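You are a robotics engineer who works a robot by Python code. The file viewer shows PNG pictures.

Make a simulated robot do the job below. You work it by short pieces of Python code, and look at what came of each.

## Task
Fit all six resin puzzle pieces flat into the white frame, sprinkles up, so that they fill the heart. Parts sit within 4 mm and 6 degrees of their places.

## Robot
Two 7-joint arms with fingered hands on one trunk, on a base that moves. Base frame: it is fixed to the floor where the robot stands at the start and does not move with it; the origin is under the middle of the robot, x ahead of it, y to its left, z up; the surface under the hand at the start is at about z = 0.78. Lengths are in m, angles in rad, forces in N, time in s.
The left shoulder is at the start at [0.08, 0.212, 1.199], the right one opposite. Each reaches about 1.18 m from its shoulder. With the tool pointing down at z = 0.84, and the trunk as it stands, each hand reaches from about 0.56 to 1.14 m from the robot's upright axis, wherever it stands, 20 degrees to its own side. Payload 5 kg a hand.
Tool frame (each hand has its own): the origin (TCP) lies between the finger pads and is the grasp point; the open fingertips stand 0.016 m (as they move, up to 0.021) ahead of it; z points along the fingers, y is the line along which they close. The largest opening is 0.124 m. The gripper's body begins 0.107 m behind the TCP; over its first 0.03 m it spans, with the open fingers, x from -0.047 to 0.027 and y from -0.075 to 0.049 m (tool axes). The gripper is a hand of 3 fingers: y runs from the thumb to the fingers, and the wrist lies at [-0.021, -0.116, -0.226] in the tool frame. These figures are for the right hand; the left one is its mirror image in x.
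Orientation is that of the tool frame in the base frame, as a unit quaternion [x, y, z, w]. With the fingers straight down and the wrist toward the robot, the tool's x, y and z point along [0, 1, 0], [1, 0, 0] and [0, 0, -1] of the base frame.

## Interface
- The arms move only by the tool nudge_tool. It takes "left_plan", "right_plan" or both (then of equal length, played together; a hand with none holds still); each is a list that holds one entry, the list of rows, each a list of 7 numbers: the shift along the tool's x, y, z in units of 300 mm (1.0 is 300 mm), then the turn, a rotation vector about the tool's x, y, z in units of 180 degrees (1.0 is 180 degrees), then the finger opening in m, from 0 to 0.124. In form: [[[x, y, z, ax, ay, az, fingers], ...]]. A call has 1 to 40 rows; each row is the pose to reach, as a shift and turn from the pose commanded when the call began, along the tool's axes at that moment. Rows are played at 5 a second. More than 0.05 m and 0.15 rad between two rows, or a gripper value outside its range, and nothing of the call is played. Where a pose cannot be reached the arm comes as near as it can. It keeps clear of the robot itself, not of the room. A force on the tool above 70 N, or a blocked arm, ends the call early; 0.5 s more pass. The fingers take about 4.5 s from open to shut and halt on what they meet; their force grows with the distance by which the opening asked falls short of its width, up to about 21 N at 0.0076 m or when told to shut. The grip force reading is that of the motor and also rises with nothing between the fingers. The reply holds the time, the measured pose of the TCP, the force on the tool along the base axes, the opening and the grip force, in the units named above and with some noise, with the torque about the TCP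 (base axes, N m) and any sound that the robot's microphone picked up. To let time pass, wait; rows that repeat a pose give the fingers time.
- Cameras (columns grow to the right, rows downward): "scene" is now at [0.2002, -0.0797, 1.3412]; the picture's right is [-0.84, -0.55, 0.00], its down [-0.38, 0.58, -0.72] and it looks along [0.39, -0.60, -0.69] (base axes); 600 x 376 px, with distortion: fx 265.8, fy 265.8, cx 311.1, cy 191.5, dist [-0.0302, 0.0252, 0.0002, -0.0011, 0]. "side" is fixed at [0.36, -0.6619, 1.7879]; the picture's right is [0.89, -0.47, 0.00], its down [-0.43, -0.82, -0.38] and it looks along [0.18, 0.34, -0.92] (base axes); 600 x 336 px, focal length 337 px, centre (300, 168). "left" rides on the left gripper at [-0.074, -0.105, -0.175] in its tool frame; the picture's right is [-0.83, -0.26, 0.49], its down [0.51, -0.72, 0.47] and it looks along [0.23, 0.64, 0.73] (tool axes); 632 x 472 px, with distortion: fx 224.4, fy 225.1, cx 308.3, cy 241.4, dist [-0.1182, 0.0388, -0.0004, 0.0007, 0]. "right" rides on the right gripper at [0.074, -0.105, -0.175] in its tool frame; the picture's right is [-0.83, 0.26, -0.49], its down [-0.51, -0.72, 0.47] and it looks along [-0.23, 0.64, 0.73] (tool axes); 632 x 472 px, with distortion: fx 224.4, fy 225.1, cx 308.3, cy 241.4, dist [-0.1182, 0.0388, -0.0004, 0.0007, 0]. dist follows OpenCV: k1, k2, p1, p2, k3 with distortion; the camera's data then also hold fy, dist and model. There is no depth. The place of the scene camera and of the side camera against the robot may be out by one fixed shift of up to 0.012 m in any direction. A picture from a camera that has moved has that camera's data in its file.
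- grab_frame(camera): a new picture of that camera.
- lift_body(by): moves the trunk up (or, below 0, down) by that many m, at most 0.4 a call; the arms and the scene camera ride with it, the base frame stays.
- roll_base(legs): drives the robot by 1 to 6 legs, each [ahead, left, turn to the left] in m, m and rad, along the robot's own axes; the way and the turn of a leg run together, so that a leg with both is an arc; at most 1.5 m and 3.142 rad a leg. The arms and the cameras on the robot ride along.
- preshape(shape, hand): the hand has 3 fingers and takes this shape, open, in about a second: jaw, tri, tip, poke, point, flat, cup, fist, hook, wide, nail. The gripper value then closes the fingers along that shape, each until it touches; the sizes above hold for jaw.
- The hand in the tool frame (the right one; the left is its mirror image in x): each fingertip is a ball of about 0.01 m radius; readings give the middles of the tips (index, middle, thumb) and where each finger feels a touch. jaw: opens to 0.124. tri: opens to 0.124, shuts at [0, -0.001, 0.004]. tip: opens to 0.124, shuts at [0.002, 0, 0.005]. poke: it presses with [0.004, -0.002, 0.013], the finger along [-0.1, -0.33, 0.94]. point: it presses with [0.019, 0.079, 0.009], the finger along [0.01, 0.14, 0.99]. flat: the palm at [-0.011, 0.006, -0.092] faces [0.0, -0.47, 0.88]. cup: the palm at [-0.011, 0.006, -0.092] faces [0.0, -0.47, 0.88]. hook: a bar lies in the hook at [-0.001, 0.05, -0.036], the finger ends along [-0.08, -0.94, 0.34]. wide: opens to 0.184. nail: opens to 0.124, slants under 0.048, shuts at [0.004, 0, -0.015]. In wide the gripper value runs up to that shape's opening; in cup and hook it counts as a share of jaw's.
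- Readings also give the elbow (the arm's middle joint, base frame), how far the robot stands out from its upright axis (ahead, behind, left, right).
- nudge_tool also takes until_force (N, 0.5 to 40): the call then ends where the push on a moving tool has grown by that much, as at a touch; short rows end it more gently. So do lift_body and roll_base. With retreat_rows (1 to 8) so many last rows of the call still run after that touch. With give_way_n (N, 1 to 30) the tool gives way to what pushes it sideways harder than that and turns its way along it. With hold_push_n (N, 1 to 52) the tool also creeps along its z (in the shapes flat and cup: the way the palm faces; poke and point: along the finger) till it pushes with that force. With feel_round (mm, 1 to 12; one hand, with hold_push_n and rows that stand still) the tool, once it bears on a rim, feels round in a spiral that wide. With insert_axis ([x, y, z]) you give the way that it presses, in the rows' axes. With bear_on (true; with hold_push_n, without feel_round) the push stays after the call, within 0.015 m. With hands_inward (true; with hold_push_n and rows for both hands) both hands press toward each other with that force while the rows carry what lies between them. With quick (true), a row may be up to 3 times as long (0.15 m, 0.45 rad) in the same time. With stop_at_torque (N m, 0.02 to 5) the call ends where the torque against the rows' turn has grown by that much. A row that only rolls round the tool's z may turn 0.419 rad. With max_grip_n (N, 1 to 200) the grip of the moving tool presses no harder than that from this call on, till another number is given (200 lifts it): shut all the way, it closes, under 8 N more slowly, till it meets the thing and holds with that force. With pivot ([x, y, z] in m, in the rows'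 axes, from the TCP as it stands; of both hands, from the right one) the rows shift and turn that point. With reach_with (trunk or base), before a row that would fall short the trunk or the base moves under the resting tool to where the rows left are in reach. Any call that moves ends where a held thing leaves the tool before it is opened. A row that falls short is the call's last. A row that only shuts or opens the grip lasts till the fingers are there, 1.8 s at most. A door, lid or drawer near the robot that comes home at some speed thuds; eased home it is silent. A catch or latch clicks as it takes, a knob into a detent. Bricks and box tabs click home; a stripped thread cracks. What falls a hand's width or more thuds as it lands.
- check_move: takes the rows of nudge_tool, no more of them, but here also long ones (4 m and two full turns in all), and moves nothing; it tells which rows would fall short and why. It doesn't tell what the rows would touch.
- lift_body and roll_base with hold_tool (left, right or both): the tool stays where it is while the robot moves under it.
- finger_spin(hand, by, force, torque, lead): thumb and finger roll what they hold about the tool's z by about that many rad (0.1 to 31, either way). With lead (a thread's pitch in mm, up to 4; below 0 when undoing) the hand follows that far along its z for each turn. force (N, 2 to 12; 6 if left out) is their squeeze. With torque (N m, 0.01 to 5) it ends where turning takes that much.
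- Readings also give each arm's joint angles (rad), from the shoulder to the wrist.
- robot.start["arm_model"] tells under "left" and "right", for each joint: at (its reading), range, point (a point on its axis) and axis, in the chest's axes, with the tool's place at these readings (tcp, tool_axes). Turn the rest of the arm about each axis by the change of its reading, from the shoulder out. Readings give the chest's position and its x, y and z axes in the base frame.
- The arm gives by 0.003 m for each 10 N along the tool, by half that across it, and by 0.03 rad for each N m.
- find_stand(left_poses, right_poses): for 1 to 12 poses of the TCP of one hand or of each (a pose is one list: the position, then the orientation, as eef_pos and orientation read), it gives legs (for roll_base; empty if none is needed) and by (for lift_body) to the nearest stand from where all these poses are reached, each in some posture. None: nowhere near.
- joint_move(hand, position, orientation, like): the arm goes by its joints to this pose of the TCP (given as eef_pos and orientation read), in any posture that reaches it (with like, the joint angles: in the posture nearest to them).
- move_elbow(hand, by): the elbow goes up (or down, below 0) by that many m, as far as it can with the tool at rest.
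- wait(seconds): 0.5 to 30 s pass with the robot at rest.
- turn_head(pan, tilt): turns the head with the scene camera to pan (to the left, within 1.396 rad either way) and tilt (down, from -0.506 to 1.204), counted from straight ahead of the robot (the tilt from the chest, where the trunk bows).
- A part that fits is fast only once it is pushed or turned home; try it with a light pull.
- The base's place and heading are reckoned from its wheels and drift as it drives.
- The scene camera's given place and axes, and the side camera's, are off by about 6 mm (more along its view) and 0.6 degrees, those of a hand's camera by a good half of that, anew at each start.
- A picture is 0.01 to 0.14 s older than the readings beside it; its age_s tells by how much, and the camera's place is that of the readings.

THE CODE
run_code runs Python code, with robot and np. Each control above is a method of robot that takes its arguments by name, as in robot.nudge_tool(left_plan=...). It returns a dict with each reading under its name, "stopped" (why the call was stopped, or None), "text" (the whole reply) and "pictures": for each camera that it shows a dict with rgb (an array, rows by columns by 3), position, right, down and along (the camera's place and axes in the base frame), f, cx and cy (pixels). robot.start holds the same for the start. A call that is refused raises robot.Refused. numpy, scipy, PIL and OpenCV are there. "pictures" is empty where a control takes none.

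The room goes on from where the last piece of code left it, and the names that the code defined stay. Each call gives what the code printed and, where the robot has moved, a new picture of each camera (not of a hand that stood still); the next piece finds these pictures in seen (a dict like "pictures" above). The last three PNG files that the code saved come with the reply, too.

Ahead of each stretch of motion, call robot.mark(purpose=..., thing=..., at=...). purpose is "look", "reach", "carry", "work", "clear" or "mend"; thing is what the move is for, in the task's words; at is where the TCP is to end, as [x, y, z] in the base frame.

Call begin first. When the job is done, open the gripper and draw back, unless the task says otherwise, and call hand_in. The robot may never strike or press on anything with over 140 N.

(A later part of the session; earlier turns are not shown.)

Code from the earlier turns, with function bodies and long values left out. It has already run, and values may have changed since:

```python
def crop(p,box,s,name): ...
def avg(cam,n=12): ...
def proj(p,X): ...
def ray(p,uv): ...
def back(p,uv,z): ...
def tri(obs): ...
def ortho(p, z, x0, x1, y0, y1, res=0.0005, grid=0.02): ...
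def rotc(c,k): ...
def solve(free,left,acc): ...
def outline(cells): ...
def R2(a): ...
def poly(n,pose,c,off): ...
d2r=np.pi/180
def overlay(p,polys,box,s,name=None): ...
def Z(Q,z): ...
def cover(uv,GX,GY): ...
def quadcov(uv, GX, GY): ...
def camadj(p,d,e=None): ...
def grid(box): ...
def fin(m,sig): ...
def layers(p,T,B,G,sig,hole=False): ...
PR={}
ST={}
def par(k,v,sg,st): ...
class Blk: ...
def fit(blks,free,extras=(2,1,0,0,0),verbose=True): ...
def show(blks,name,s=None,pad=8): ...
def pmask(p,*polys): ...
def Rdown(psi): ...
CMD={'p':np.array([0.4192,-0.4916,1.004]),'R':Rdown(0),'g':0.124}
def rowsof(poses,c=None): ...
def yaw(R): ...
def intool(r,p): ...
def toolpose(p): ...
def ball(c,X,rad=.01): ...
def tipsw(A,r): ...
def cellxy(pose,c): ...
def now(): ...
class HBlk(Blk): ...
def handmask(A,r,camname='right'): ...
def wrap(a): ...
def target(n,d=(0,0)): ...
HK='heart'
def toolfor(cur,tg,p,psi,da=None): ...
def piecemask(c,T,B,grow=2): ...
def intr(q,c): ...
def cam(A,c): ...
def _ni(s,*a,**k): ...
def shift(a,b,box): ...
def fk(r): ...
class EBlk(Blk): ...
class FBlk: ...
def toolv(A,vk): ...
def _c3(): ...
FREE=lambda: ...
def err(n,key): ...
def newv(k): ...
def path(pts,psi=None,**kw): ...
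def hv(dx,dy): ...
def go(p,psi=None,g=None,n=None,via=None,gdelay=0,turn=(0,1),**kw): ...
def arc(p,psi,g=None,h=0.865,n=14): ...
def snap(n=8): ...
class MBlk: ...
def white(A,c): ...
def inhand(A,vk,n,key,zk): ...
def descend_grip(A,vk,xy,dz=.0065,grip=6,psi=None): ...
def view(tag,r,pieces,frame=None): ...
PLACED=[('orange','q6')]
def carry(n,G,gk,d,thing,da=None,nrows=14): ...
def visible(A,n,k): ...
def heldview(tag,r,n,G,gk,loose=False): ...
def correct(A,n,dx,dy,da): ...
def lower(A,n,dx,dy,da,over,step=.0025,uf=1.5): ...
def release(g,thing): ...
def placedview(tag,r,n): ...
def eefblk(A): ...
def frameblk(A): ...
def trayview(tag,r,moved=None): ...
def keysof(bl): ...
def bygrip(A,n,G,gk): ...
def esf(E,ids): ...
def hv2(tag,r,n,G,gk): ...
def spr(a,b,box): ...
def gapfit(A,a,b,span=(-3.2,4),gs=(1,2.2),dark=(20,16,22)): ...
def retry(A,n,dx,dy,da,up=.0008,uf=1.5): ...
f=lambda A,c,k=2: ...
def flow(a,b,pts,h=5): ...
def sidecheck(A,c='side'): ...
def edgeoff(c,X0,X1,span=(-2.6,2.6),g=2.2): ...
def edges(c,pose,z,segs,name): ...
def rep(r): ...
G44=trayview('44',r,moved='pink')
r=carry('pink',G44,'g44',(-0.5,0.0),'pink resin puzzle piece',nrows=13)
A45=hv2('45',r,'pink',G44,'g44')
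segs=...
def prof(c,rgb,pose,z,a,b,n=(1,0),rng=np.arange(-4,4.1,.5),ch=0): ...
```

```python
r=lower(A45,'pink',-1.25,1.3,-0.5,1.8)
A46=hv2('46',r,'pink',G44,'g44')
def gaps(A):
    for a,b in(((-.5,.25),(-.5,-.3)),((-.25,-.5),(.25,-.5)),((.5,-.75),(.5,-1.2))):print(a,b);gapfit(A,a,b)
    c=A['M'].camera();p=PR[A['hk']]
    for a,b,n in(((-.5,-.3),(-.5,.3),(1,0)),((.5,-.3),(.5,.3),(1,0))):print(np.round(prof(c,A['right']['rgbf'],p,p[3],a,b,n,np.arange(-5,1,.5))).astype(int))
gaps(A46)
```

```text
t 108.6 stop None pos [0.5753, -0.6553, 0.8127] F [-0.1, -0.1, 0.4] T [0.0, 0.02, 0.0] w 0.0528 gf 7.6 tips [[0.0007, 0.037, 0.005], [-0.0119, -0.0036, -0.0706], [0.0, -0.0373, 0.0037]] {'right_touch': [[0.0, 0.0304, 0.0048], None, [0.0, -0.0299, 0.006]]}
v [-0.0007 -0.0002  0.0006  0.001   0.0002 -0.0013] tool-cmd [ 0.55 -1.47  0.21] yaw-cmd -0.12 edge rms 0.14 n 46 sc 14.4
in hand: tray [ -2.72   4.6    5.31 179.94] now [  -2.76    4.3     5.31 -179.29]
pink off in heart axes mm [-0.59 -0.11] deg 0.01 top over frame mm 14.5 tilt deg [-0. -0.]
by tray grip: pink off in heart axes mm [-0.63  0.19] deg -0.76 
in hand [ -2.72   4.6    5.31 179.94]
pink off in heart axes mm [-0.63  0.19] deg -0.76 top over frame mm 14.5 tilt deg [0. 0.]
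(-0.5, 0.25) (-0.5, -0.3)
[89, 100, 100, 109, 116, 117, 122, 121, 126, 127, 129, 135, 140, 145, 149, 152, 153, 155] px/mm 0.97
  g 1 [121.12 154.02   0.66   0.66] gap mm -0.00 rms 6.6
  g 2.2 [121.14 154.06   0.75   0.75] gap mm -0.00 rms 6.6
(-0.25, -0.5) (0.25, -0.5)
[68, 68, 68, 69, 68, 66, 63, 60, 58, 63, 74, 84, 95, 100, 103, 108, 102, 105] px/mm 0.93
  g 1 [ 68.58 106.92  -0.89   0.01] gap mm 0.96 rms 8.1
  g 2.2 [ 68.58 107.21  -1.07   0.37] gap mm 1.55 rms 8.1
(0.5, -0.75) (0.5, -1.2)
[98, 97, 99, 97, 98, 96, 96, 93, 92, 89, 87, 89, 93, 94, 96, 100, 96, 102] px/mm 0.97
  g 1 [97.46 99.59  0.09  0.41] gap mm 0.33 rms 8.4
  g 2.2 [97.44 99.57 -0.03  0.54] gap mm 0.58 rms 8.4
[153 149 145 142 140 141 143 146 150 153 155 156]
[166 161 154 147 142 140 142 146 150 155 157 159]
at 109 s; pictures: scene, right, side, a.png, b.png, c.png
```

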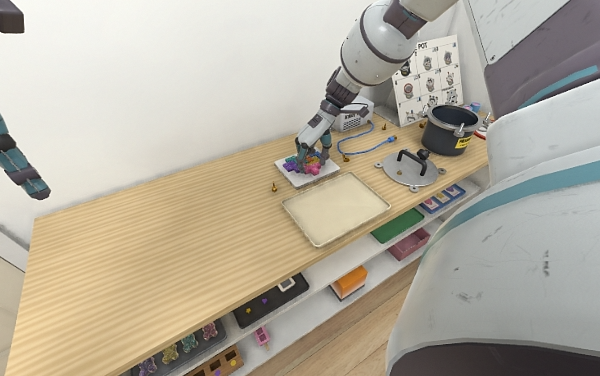

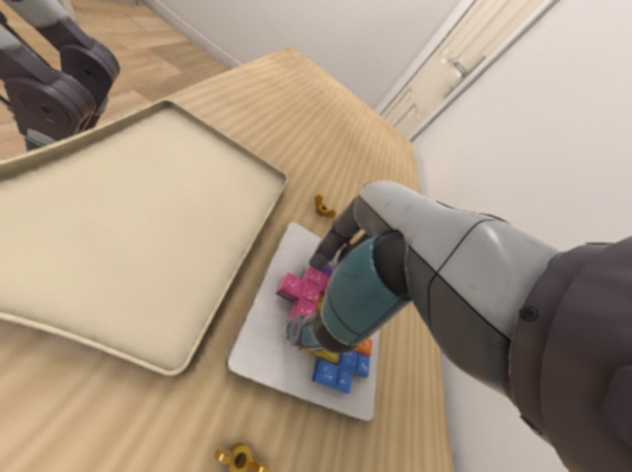

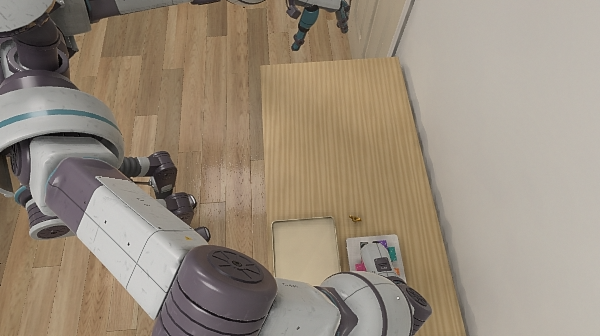

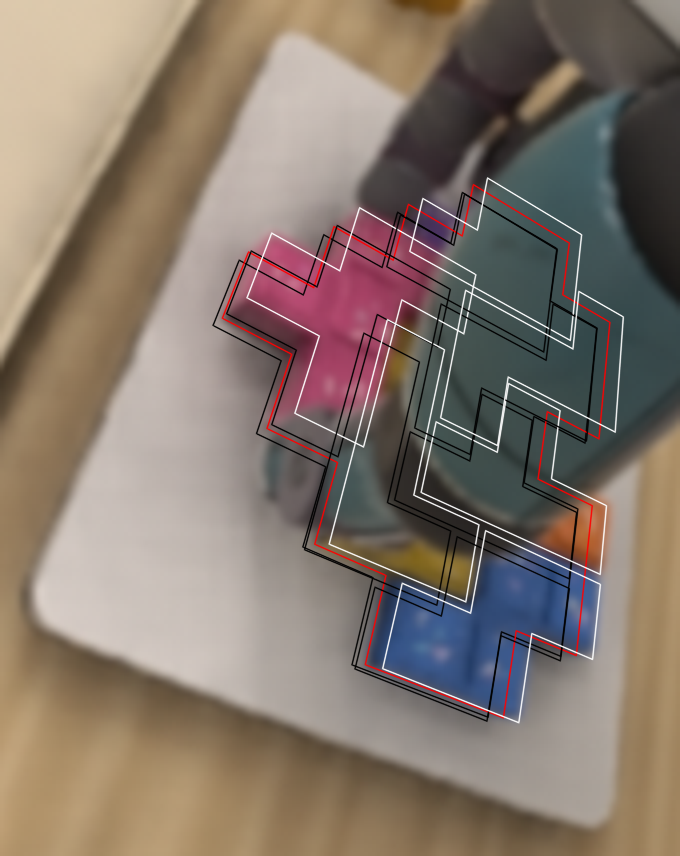

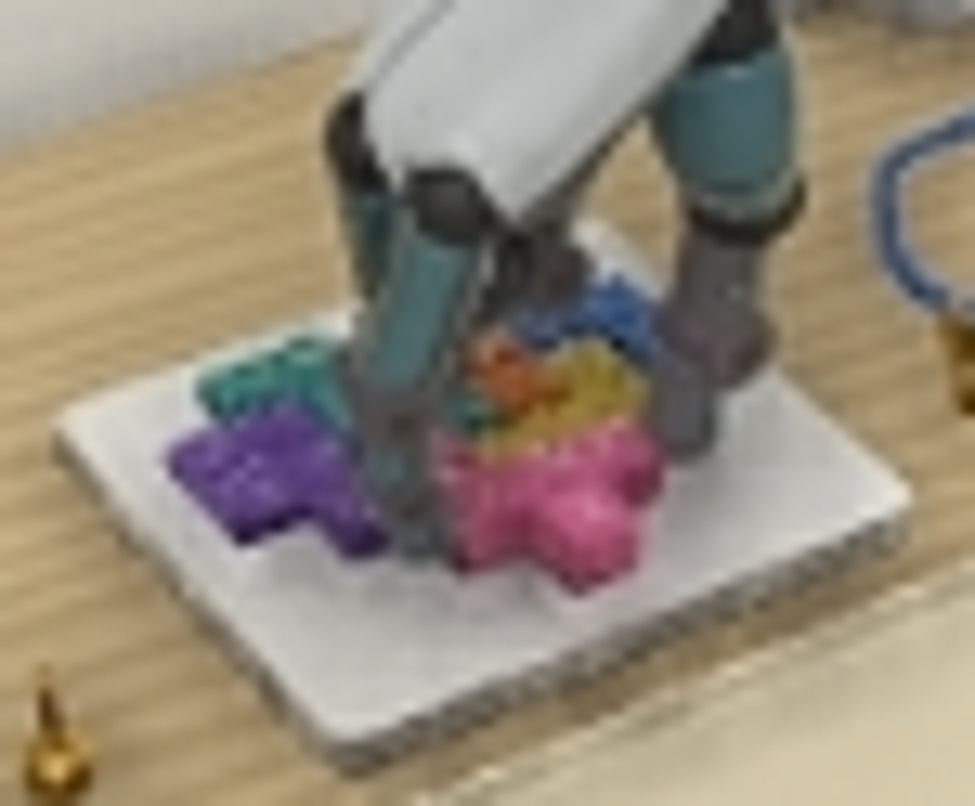

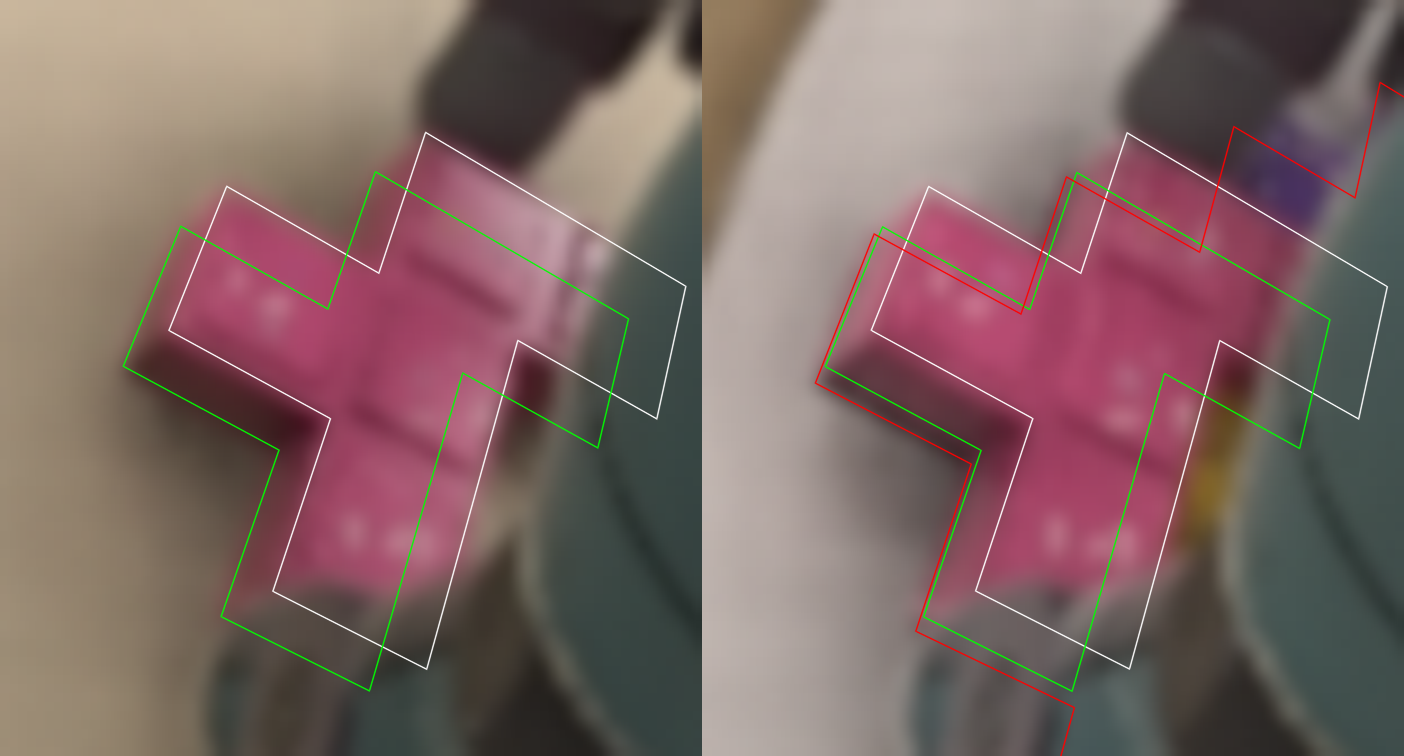

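```python
r=lower(A46,'pink',0.95,0.1,0.2,0.5)
A47=hv2('47',r,'pink',G44,'g44')
gaps(A47)
```

```text
t 109.3 stop None pos [0.5753, -0.656, 0.8119] F [-0.3, -0.3, -1.0] T [-0.02, 0.0, 0.0] w 0.0528 gf 7.9 tips [[0.0007, 0.037, 0.005], [-0.0119, -0.0036, -0.0706], [0.0, -0.0373, 0.0037]] {'right_touch': [[0.0005, 0.0304, 0.0049], None, [-0.0004, -0.0307, 0.0056]]}
v [-0.0003 -0.0004  0.0002  0.0006 -0.0003 -0.0013] tool-cmd [ 0.57 -2.1   1.1 ] yaw-cmd -0.34 edge rms 0.14 n 46 sc 13.2
in hand: tray [ -2.72   4.6    5.31 179.94] now [  -2.54    4.52    5.31 -179.32]
pink off in heart axes mm [ 0.43 -0.37] deg -0.03 top over frame mm 13.6 tilt deg [ 0. -0.]
by tray grip: pink off in heart axes mm [ 0.6  -0.29] deg -0.77 
in hand [ -2.72   4.6    5.31 179.94]
pink off in heart axes mm [ 0.6  -0.29] deg -0.77 top over frame mm 13.6 tilt deg [0. 0.]
(-0.5, 0.25) (-0.5, -0.3)
[100, 100, 108, 111, 111, 108, 102, 98, 92, 96, 105, 120, 133, 140, 146, 149, 150, 150] px/mm 0.97
  g 1 [115.51 149.68  -0.98  -0.11] gap mm 0.89 rms 2.7
  g 2.2 [115.51 150.    -1.23   0.25] gap mm 1.53 rms 2.7
(-0.25, -0.5) (0.25, -0.5)
[65, 64, 63, 63, 64, 64, 64, 64, 67, 72, 78, 85, 88, 96, 99, 96, 98, 102] px/mm 0.93
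  g 1 [ 64.79 102.24   0.54   0.54] gap mm 0.00 rms 8.4
  g 2.2 [ 64.81 102.35   0.7    0.7 ] gap mm -0.00 rms 8.4
(0.5, -0.75) (0.5, -1.2)
[90, 92, 89, 90, 86, 85, 78, 74, 68, 68, 71, 82, 86, 93, 96, 94, 98, 97] px/mm 0.97
  g 1 [88.13 98.31 -0.92 -0.03] gap mm 0.92 rms 7.8
  g 2.2 [88.17 98.43 -1.18  0.28] gap mm 1.50 rms 7.8
[146 143 139 137 135 135 137 140 142 145 146 148]
[156 151 144 138 132 130 131 135 139 144 147 149]
at 109 s; pictures: scene, side, a.png, b.png, c.png
```

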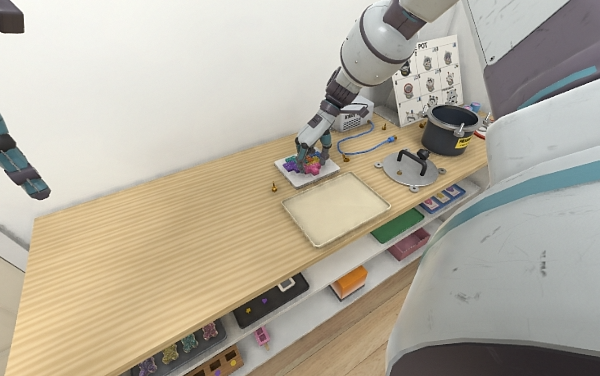

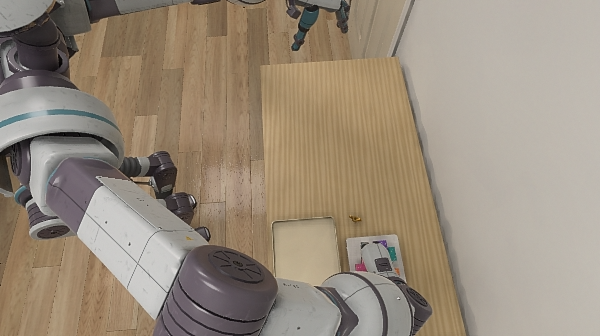

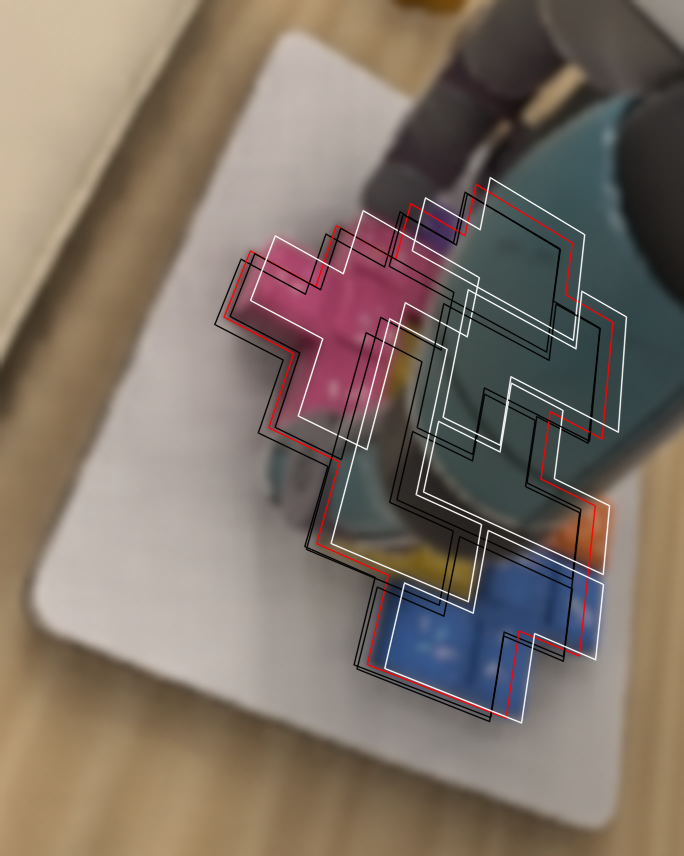

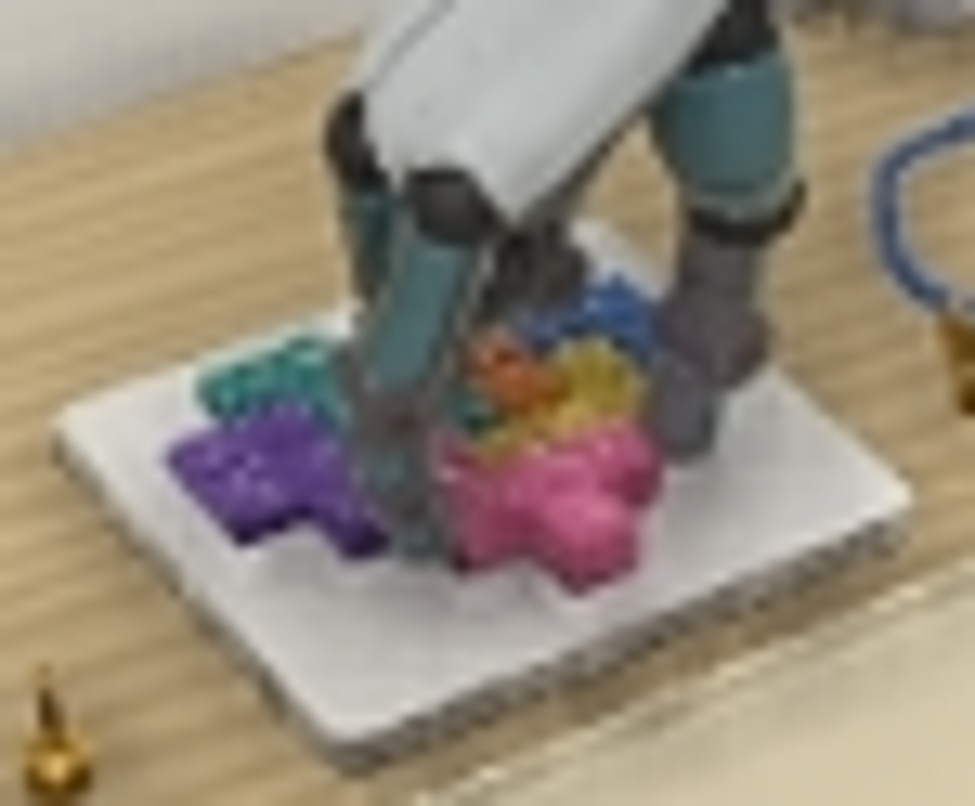

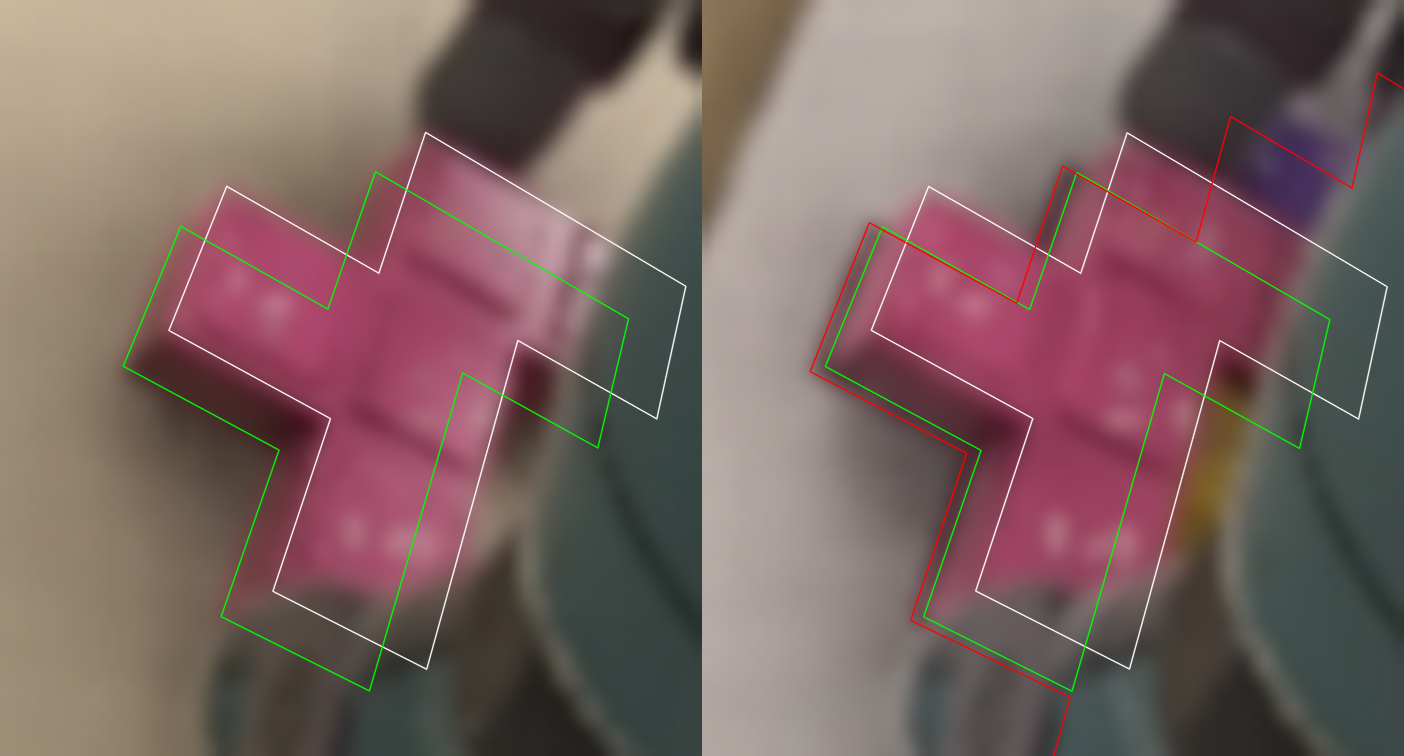

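```python
xy,psi=correct(A47,'pink',-0.2,0.5,0.15);z=CMD['p'][2]
r=path([(*xy,z-d*1e-3,0.) for d in(.2,1.0,2.2,3.4)],psi,until_force=1.5)
A48=hv2('48',r,'pink',G44,'g44')
gaps(A48)
```

```text
t 110.4 stop None pos [0.5749, -0.6575, 0.8081] F [0.1, -0.2, -0.6] T [-0.01, -0.01, -0.02] w 0.0528 gf 7.9 tips [[0.0007, 0.037, 0.005], [-0.0119, -0.0036, -0.0706], [0.0, -0.0373, 0.0037]] {'right_touch': [[0.0001, 0.0294, 0.005], None, [0.0, -0.0298, 0.0063]]}
v [ 0.0008  0.001  -0.0009  0.001   0.0005  0.0005] tool-cmd [ 0.43 -2.17  0.92] yaw-cmd -0.26 edge rms 0.13 n 47 sc 11.6
in hand: tray [ -2.72   4.6    5.31 179.94] now [  -2.53    4.24    5.29 -179.37]
pink off in heart axes mm [ 0.09 -0.28] deg 0.15 top over frame mm 10.0 tilt deg [ 0.1 -0. ]
by tray grip: pink off in heart axes mm [0.28 0.08] deg -0.54 
in hand [ -2.72   4.6    5.31 179.94]
pink off in heart axes mm [0.28 0.08] deg -0.54 top over frame mm 10.0 tilt deg [0. 0.]
(-0.5, 0.25) (-0.5, -0.3)
[100, 105, 103, 105, 107, 106, 108, 110, 116, 122, 131, 140, 147, 152, 156, 157, 159, 160] px/mm 0.98
  g 1 [107.93 158.76   0.13   0.13] gap mm 0.00 rms 4.6
  g 2.2 [107.95 158.86   0.27   0.27] gap mm -0.00 rms 4.6
(-0.25, -0.5) (0.25, -0.5)
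[81, 74, 68, 65, 62, 62, 62, 64, 69, 79, 89, 99, 109, 114, 116, 115, 117, 119] px/mm 0.94
  g 1 [ 62.33 119.83   0.14   0.14] gap mm -0.00 rms 6.0
  g 2.2 [ 62.36 120.07   0.38   0.38] gap mm -0.00 rms 6.0
(0.5, -0.75) (0.5, -1.2)
[94, 93, 93, 91, 90, 88, 87, 88, 88, 91, 96, 99, 101, 106, 107, 109, 108, 114] px/mm 0.99
  g 1 [ 89.05 111.3    0.78   0.78] gap mm -0.00 rms 8.1
  g 2.2 [ 89.05 111.33   0.86   0.86] gap mm 0.00 rms 8.1
[152 149 146 143 141 141 143 146 149 151 153 155]
[162 157 150 143 138 136 137 140 145 150 154 156]
at 110 s; pictures: scene, right, side, a.png, b.png, c.png
```

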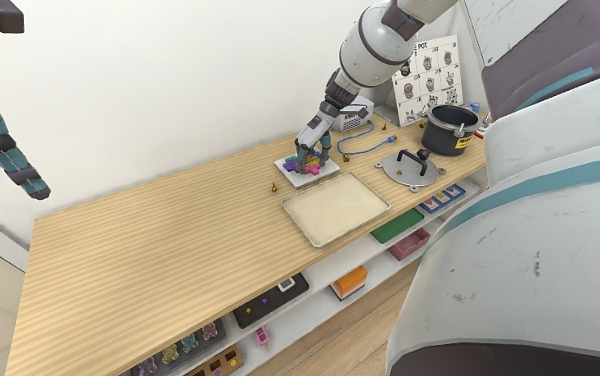

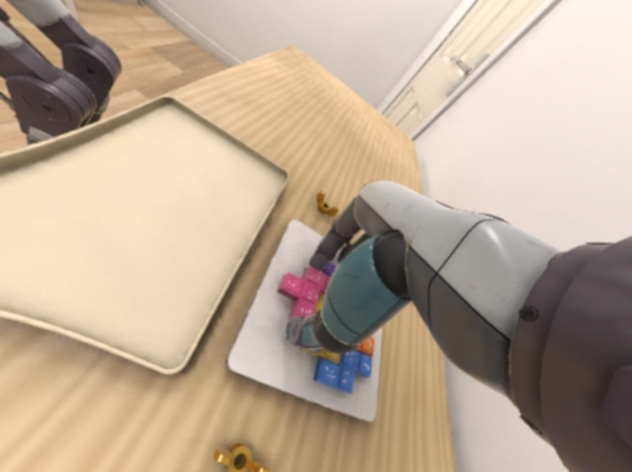

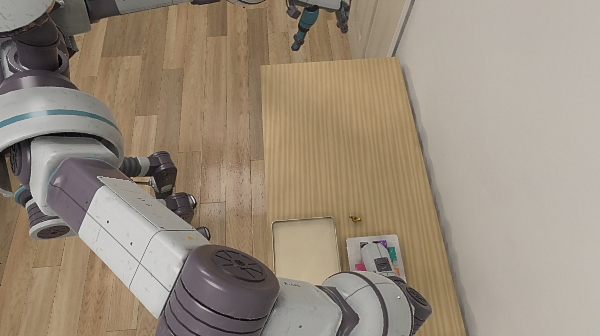

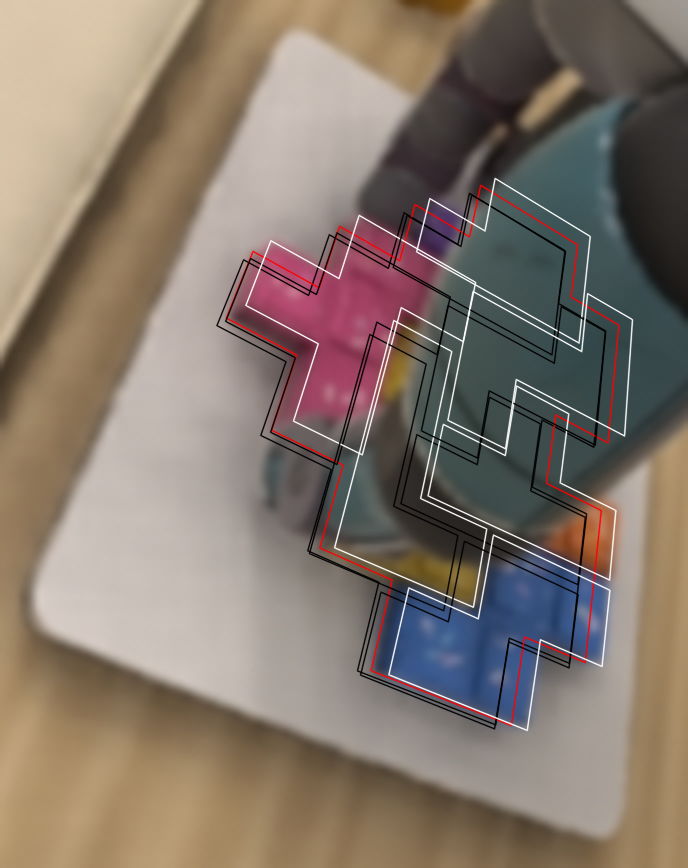

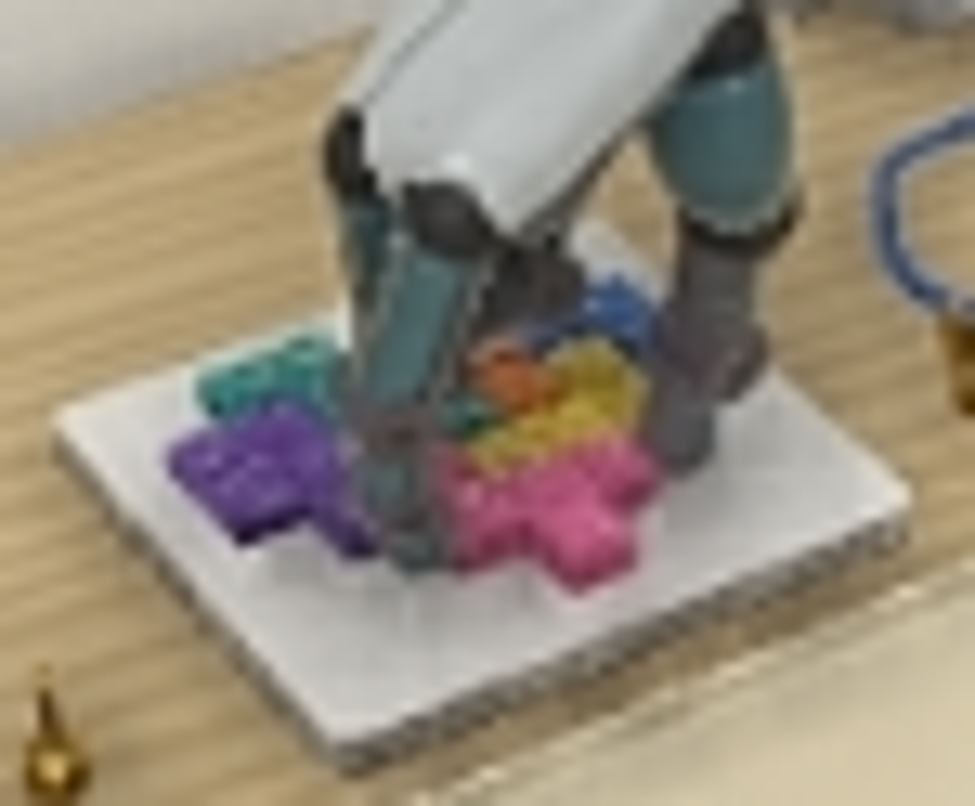

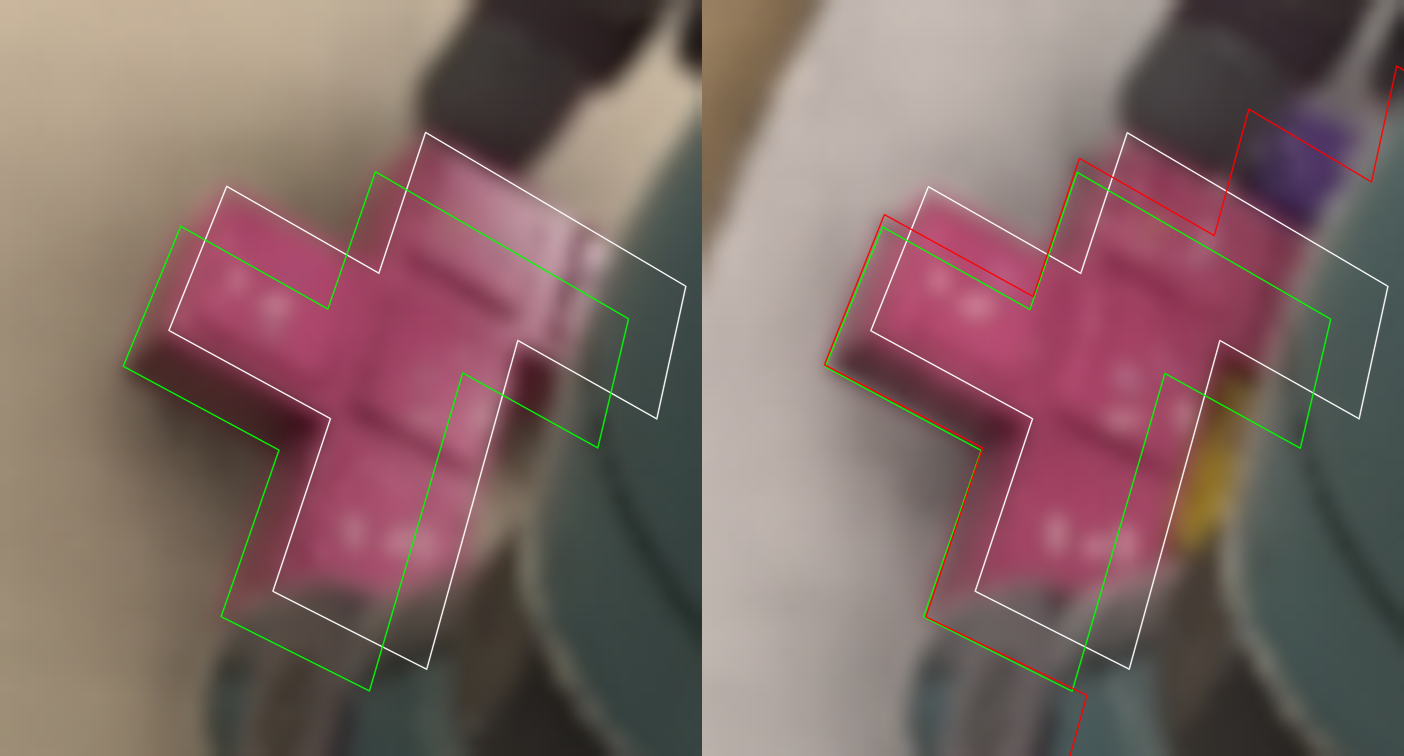

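```python
r=release(0.066,'pink resin puzzle piece')
A49=placedview('49',r,'pink')
```

```text
t 111.6 stop None pos [0.5751, -0.6575, 0.8085] F [0.3, -0.2, -0.1] T [0.01, 0.03, 0.01] w 0.066 gf 0.0 tips [[0.0002, 0.043, 0.0054], [-0.012, -0.0054, -0.059], [0.0, -0.044, 0.0036]] {}
v [ 0.0008  0.0012 -0.001   0.0006  0.0002 -0.0001] tool-cmd [ 0.71 -2.12  0.85] edge rms 0.13 n 47 sc 13.2
pink off in heart axes mm [0.06 0.03] deg 0.31
at 112 s; pictures: scene, right, side, a.png, b.png, c.png
```

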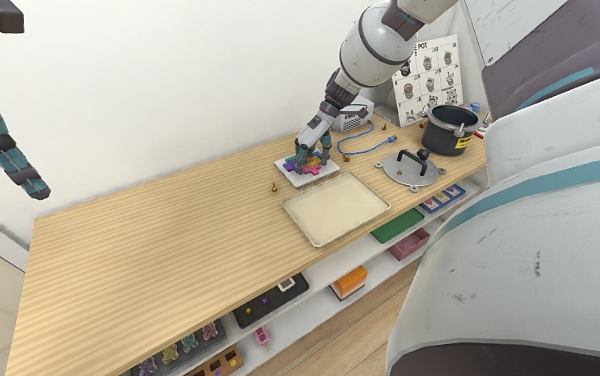

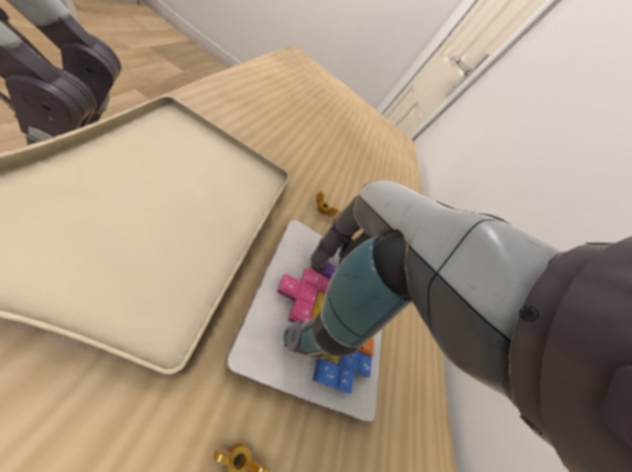

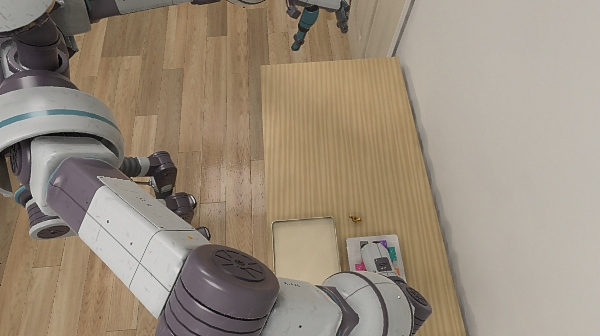

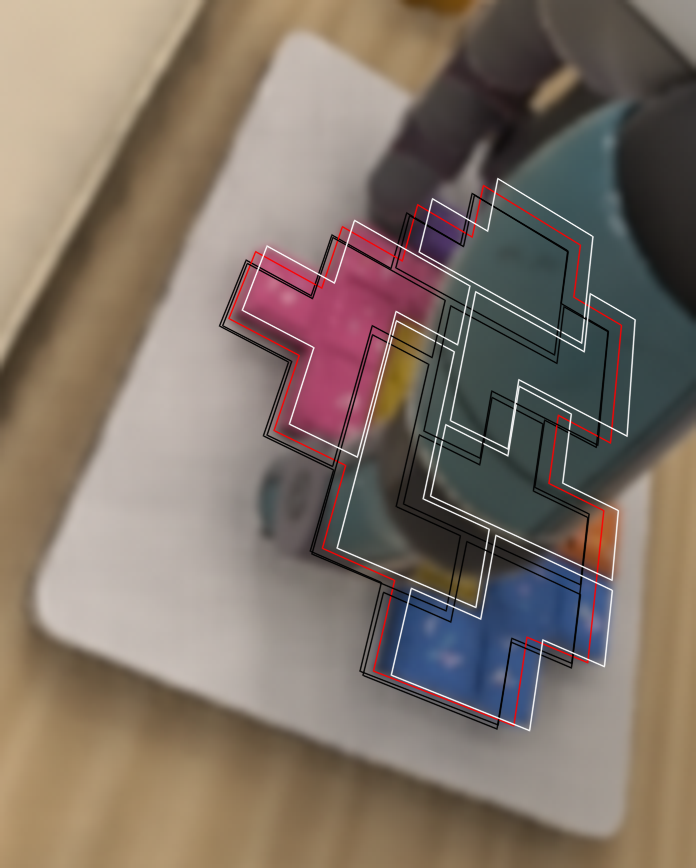

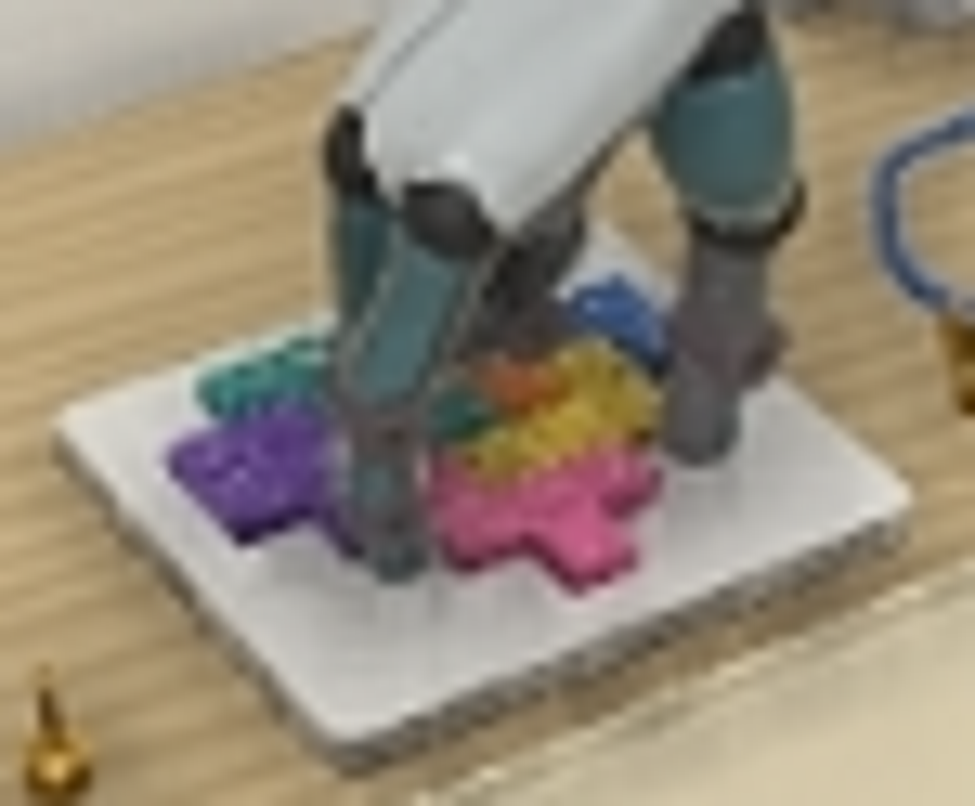

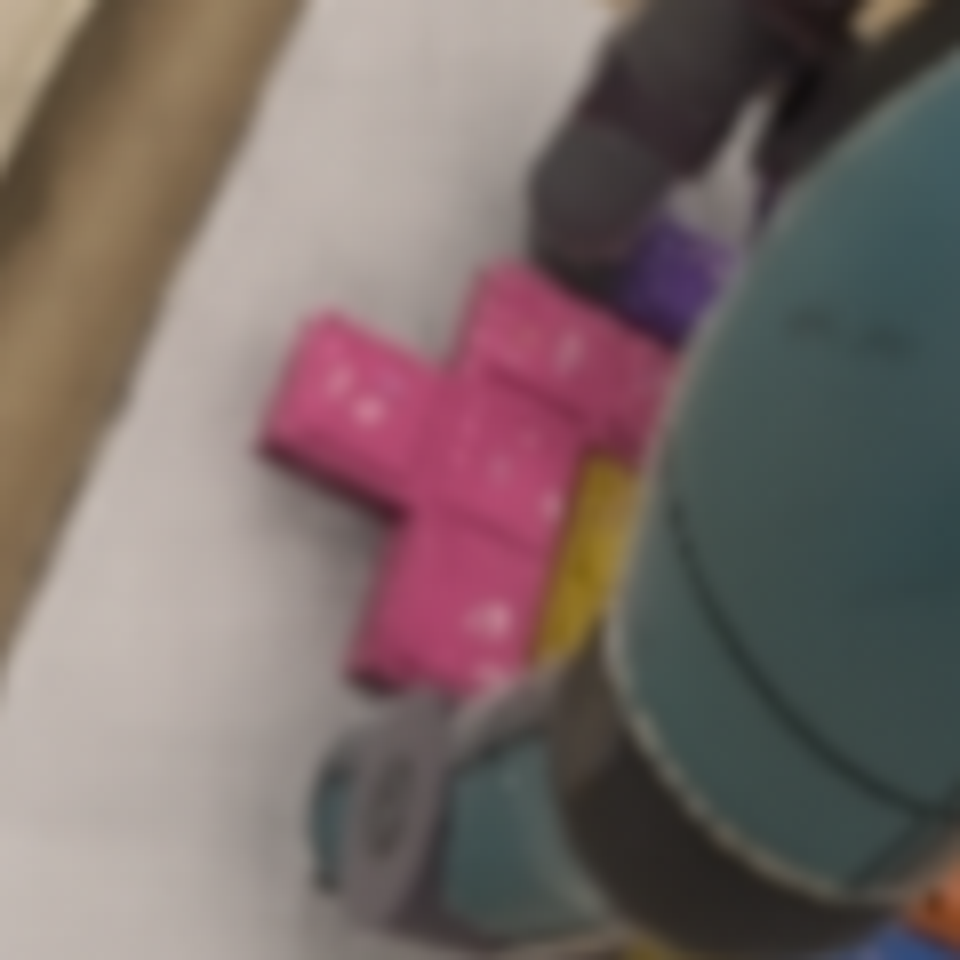

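```python
W=back(cam(A49,'side'),[(396,58),(461,334)],0.785)[:,:2];e=(W[1]-W[0])/np.linalg.norm(W[1]-W[0]);n=np.array([e[1],-e[0]])
h0=cellxy(PR[HK],(0,0));n*=np.sign(n@(h0-W[0]))
for nm,p in(('now',CMD['p'][:2]),('end',h0+hv(85,60))):
    w=p+(Rdown(CMD['psi'])@np.array([-.021,-.116,-.226]))[:2];print(nm,np.round(p,3),'tcp to wall %.3f wrist to wall %.3f'%(n@(p-W[0]),n@(w-W[0])))
print(robot.start['right_eef_pos'])
```

```text
now [ 0.577 -0.654] tcp to wall 0.234 wrist to wall 0.214
end [ 0.663 -0.628] tcp to wall 0.165 wrist to wall 0.145
[0.4192, -0.4914, 1.005]
at 112 s; pictures: none, as the robot has not moved
```

```python
e_=h0+hv(55,85);p=CMD['p']
robot.mark(purpose='clear',thing='pink resin puzzle piece',at=[float(e_[0]),float(e_[1]),0.96])
r=go([*e_,0.96],n=9,via=[[p[0],p[1],0.88],[p[0],p[1],0.92]])
A50=view('50',r,[]);vk='v50'
for n,k in PLACED:par('f_'+n,PR[k],[.003,.003,.1],ST['orange'])
FP=[(n,'f_'+n) for n,k in PLACED]
A50['M']=MBlk(A50['right'],'right',FP,vk=vk,mask=A50['m'])
for i,ex in enumerate(((3,2,1),(2,1),(1,0,0,0))):
    mm=A50['m'].copy()
    for b in A50['M'].sub:mm|=piecemask(A50['M'].camera(),*b.geo(),3)
    A50['E']=EBlk(A50['right'],'right',key=HK,vk=vk,mask=mm)
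    fit([A50['E'],A50['M']],[vk]+([k for n,k in FP] if i==2 else[]),ex,False)
print(np.round(PR[vk],4))
for n,k in FP:err(n,k)
u=proj(A50['M'].camera(),np.array([*cellxy(PR[HK],(2.6,0)),0.797])).astype(int).ravel()
crop(A50['right'],(u[0]-70,min(u[1]+75,472)-150,u[0]+70,min(u[1]+75,472)),7,'a.png');crop(A50['scene'],(270,130,345,192),13,'b.png');crop(A50['side'],(340,228,416,308),11,'c.png')
```

```text
t 114.0 stop None pos [0.6421, -0.5936, 0.9589] F [0.7, 0.2, 0.0] T [0.03, -0.01, 0.02] w 0.0667 gf 0.1 tips [[0.0002, 0.043, 0.0054], [-0.0123, -0.0035, -0.0573], [0.0, -0.044, 0.0036]] {}
[ 0.0006 -0.0002 -0.0005 -0.0012  0.      0.0002]
orange off in heart axes mm [0.68 0.2 ] deg -0.18 
yellow off in heart axes mm [ 0.18 -0.61] deg -0.39 
purple off in heart axes mm [-0.29  0.81] deg -0.06 
teal off in heart axes mm [0.48 0.59] deg 0.31 
blue off in heart axes mm [ 0.03 -0.94] deg 0.60 
pink off in heart axes mm [-0.37 -0.21] deg 0.03
at 114 s; pictures: scene, right, side, a.png, b.png, c.png
```

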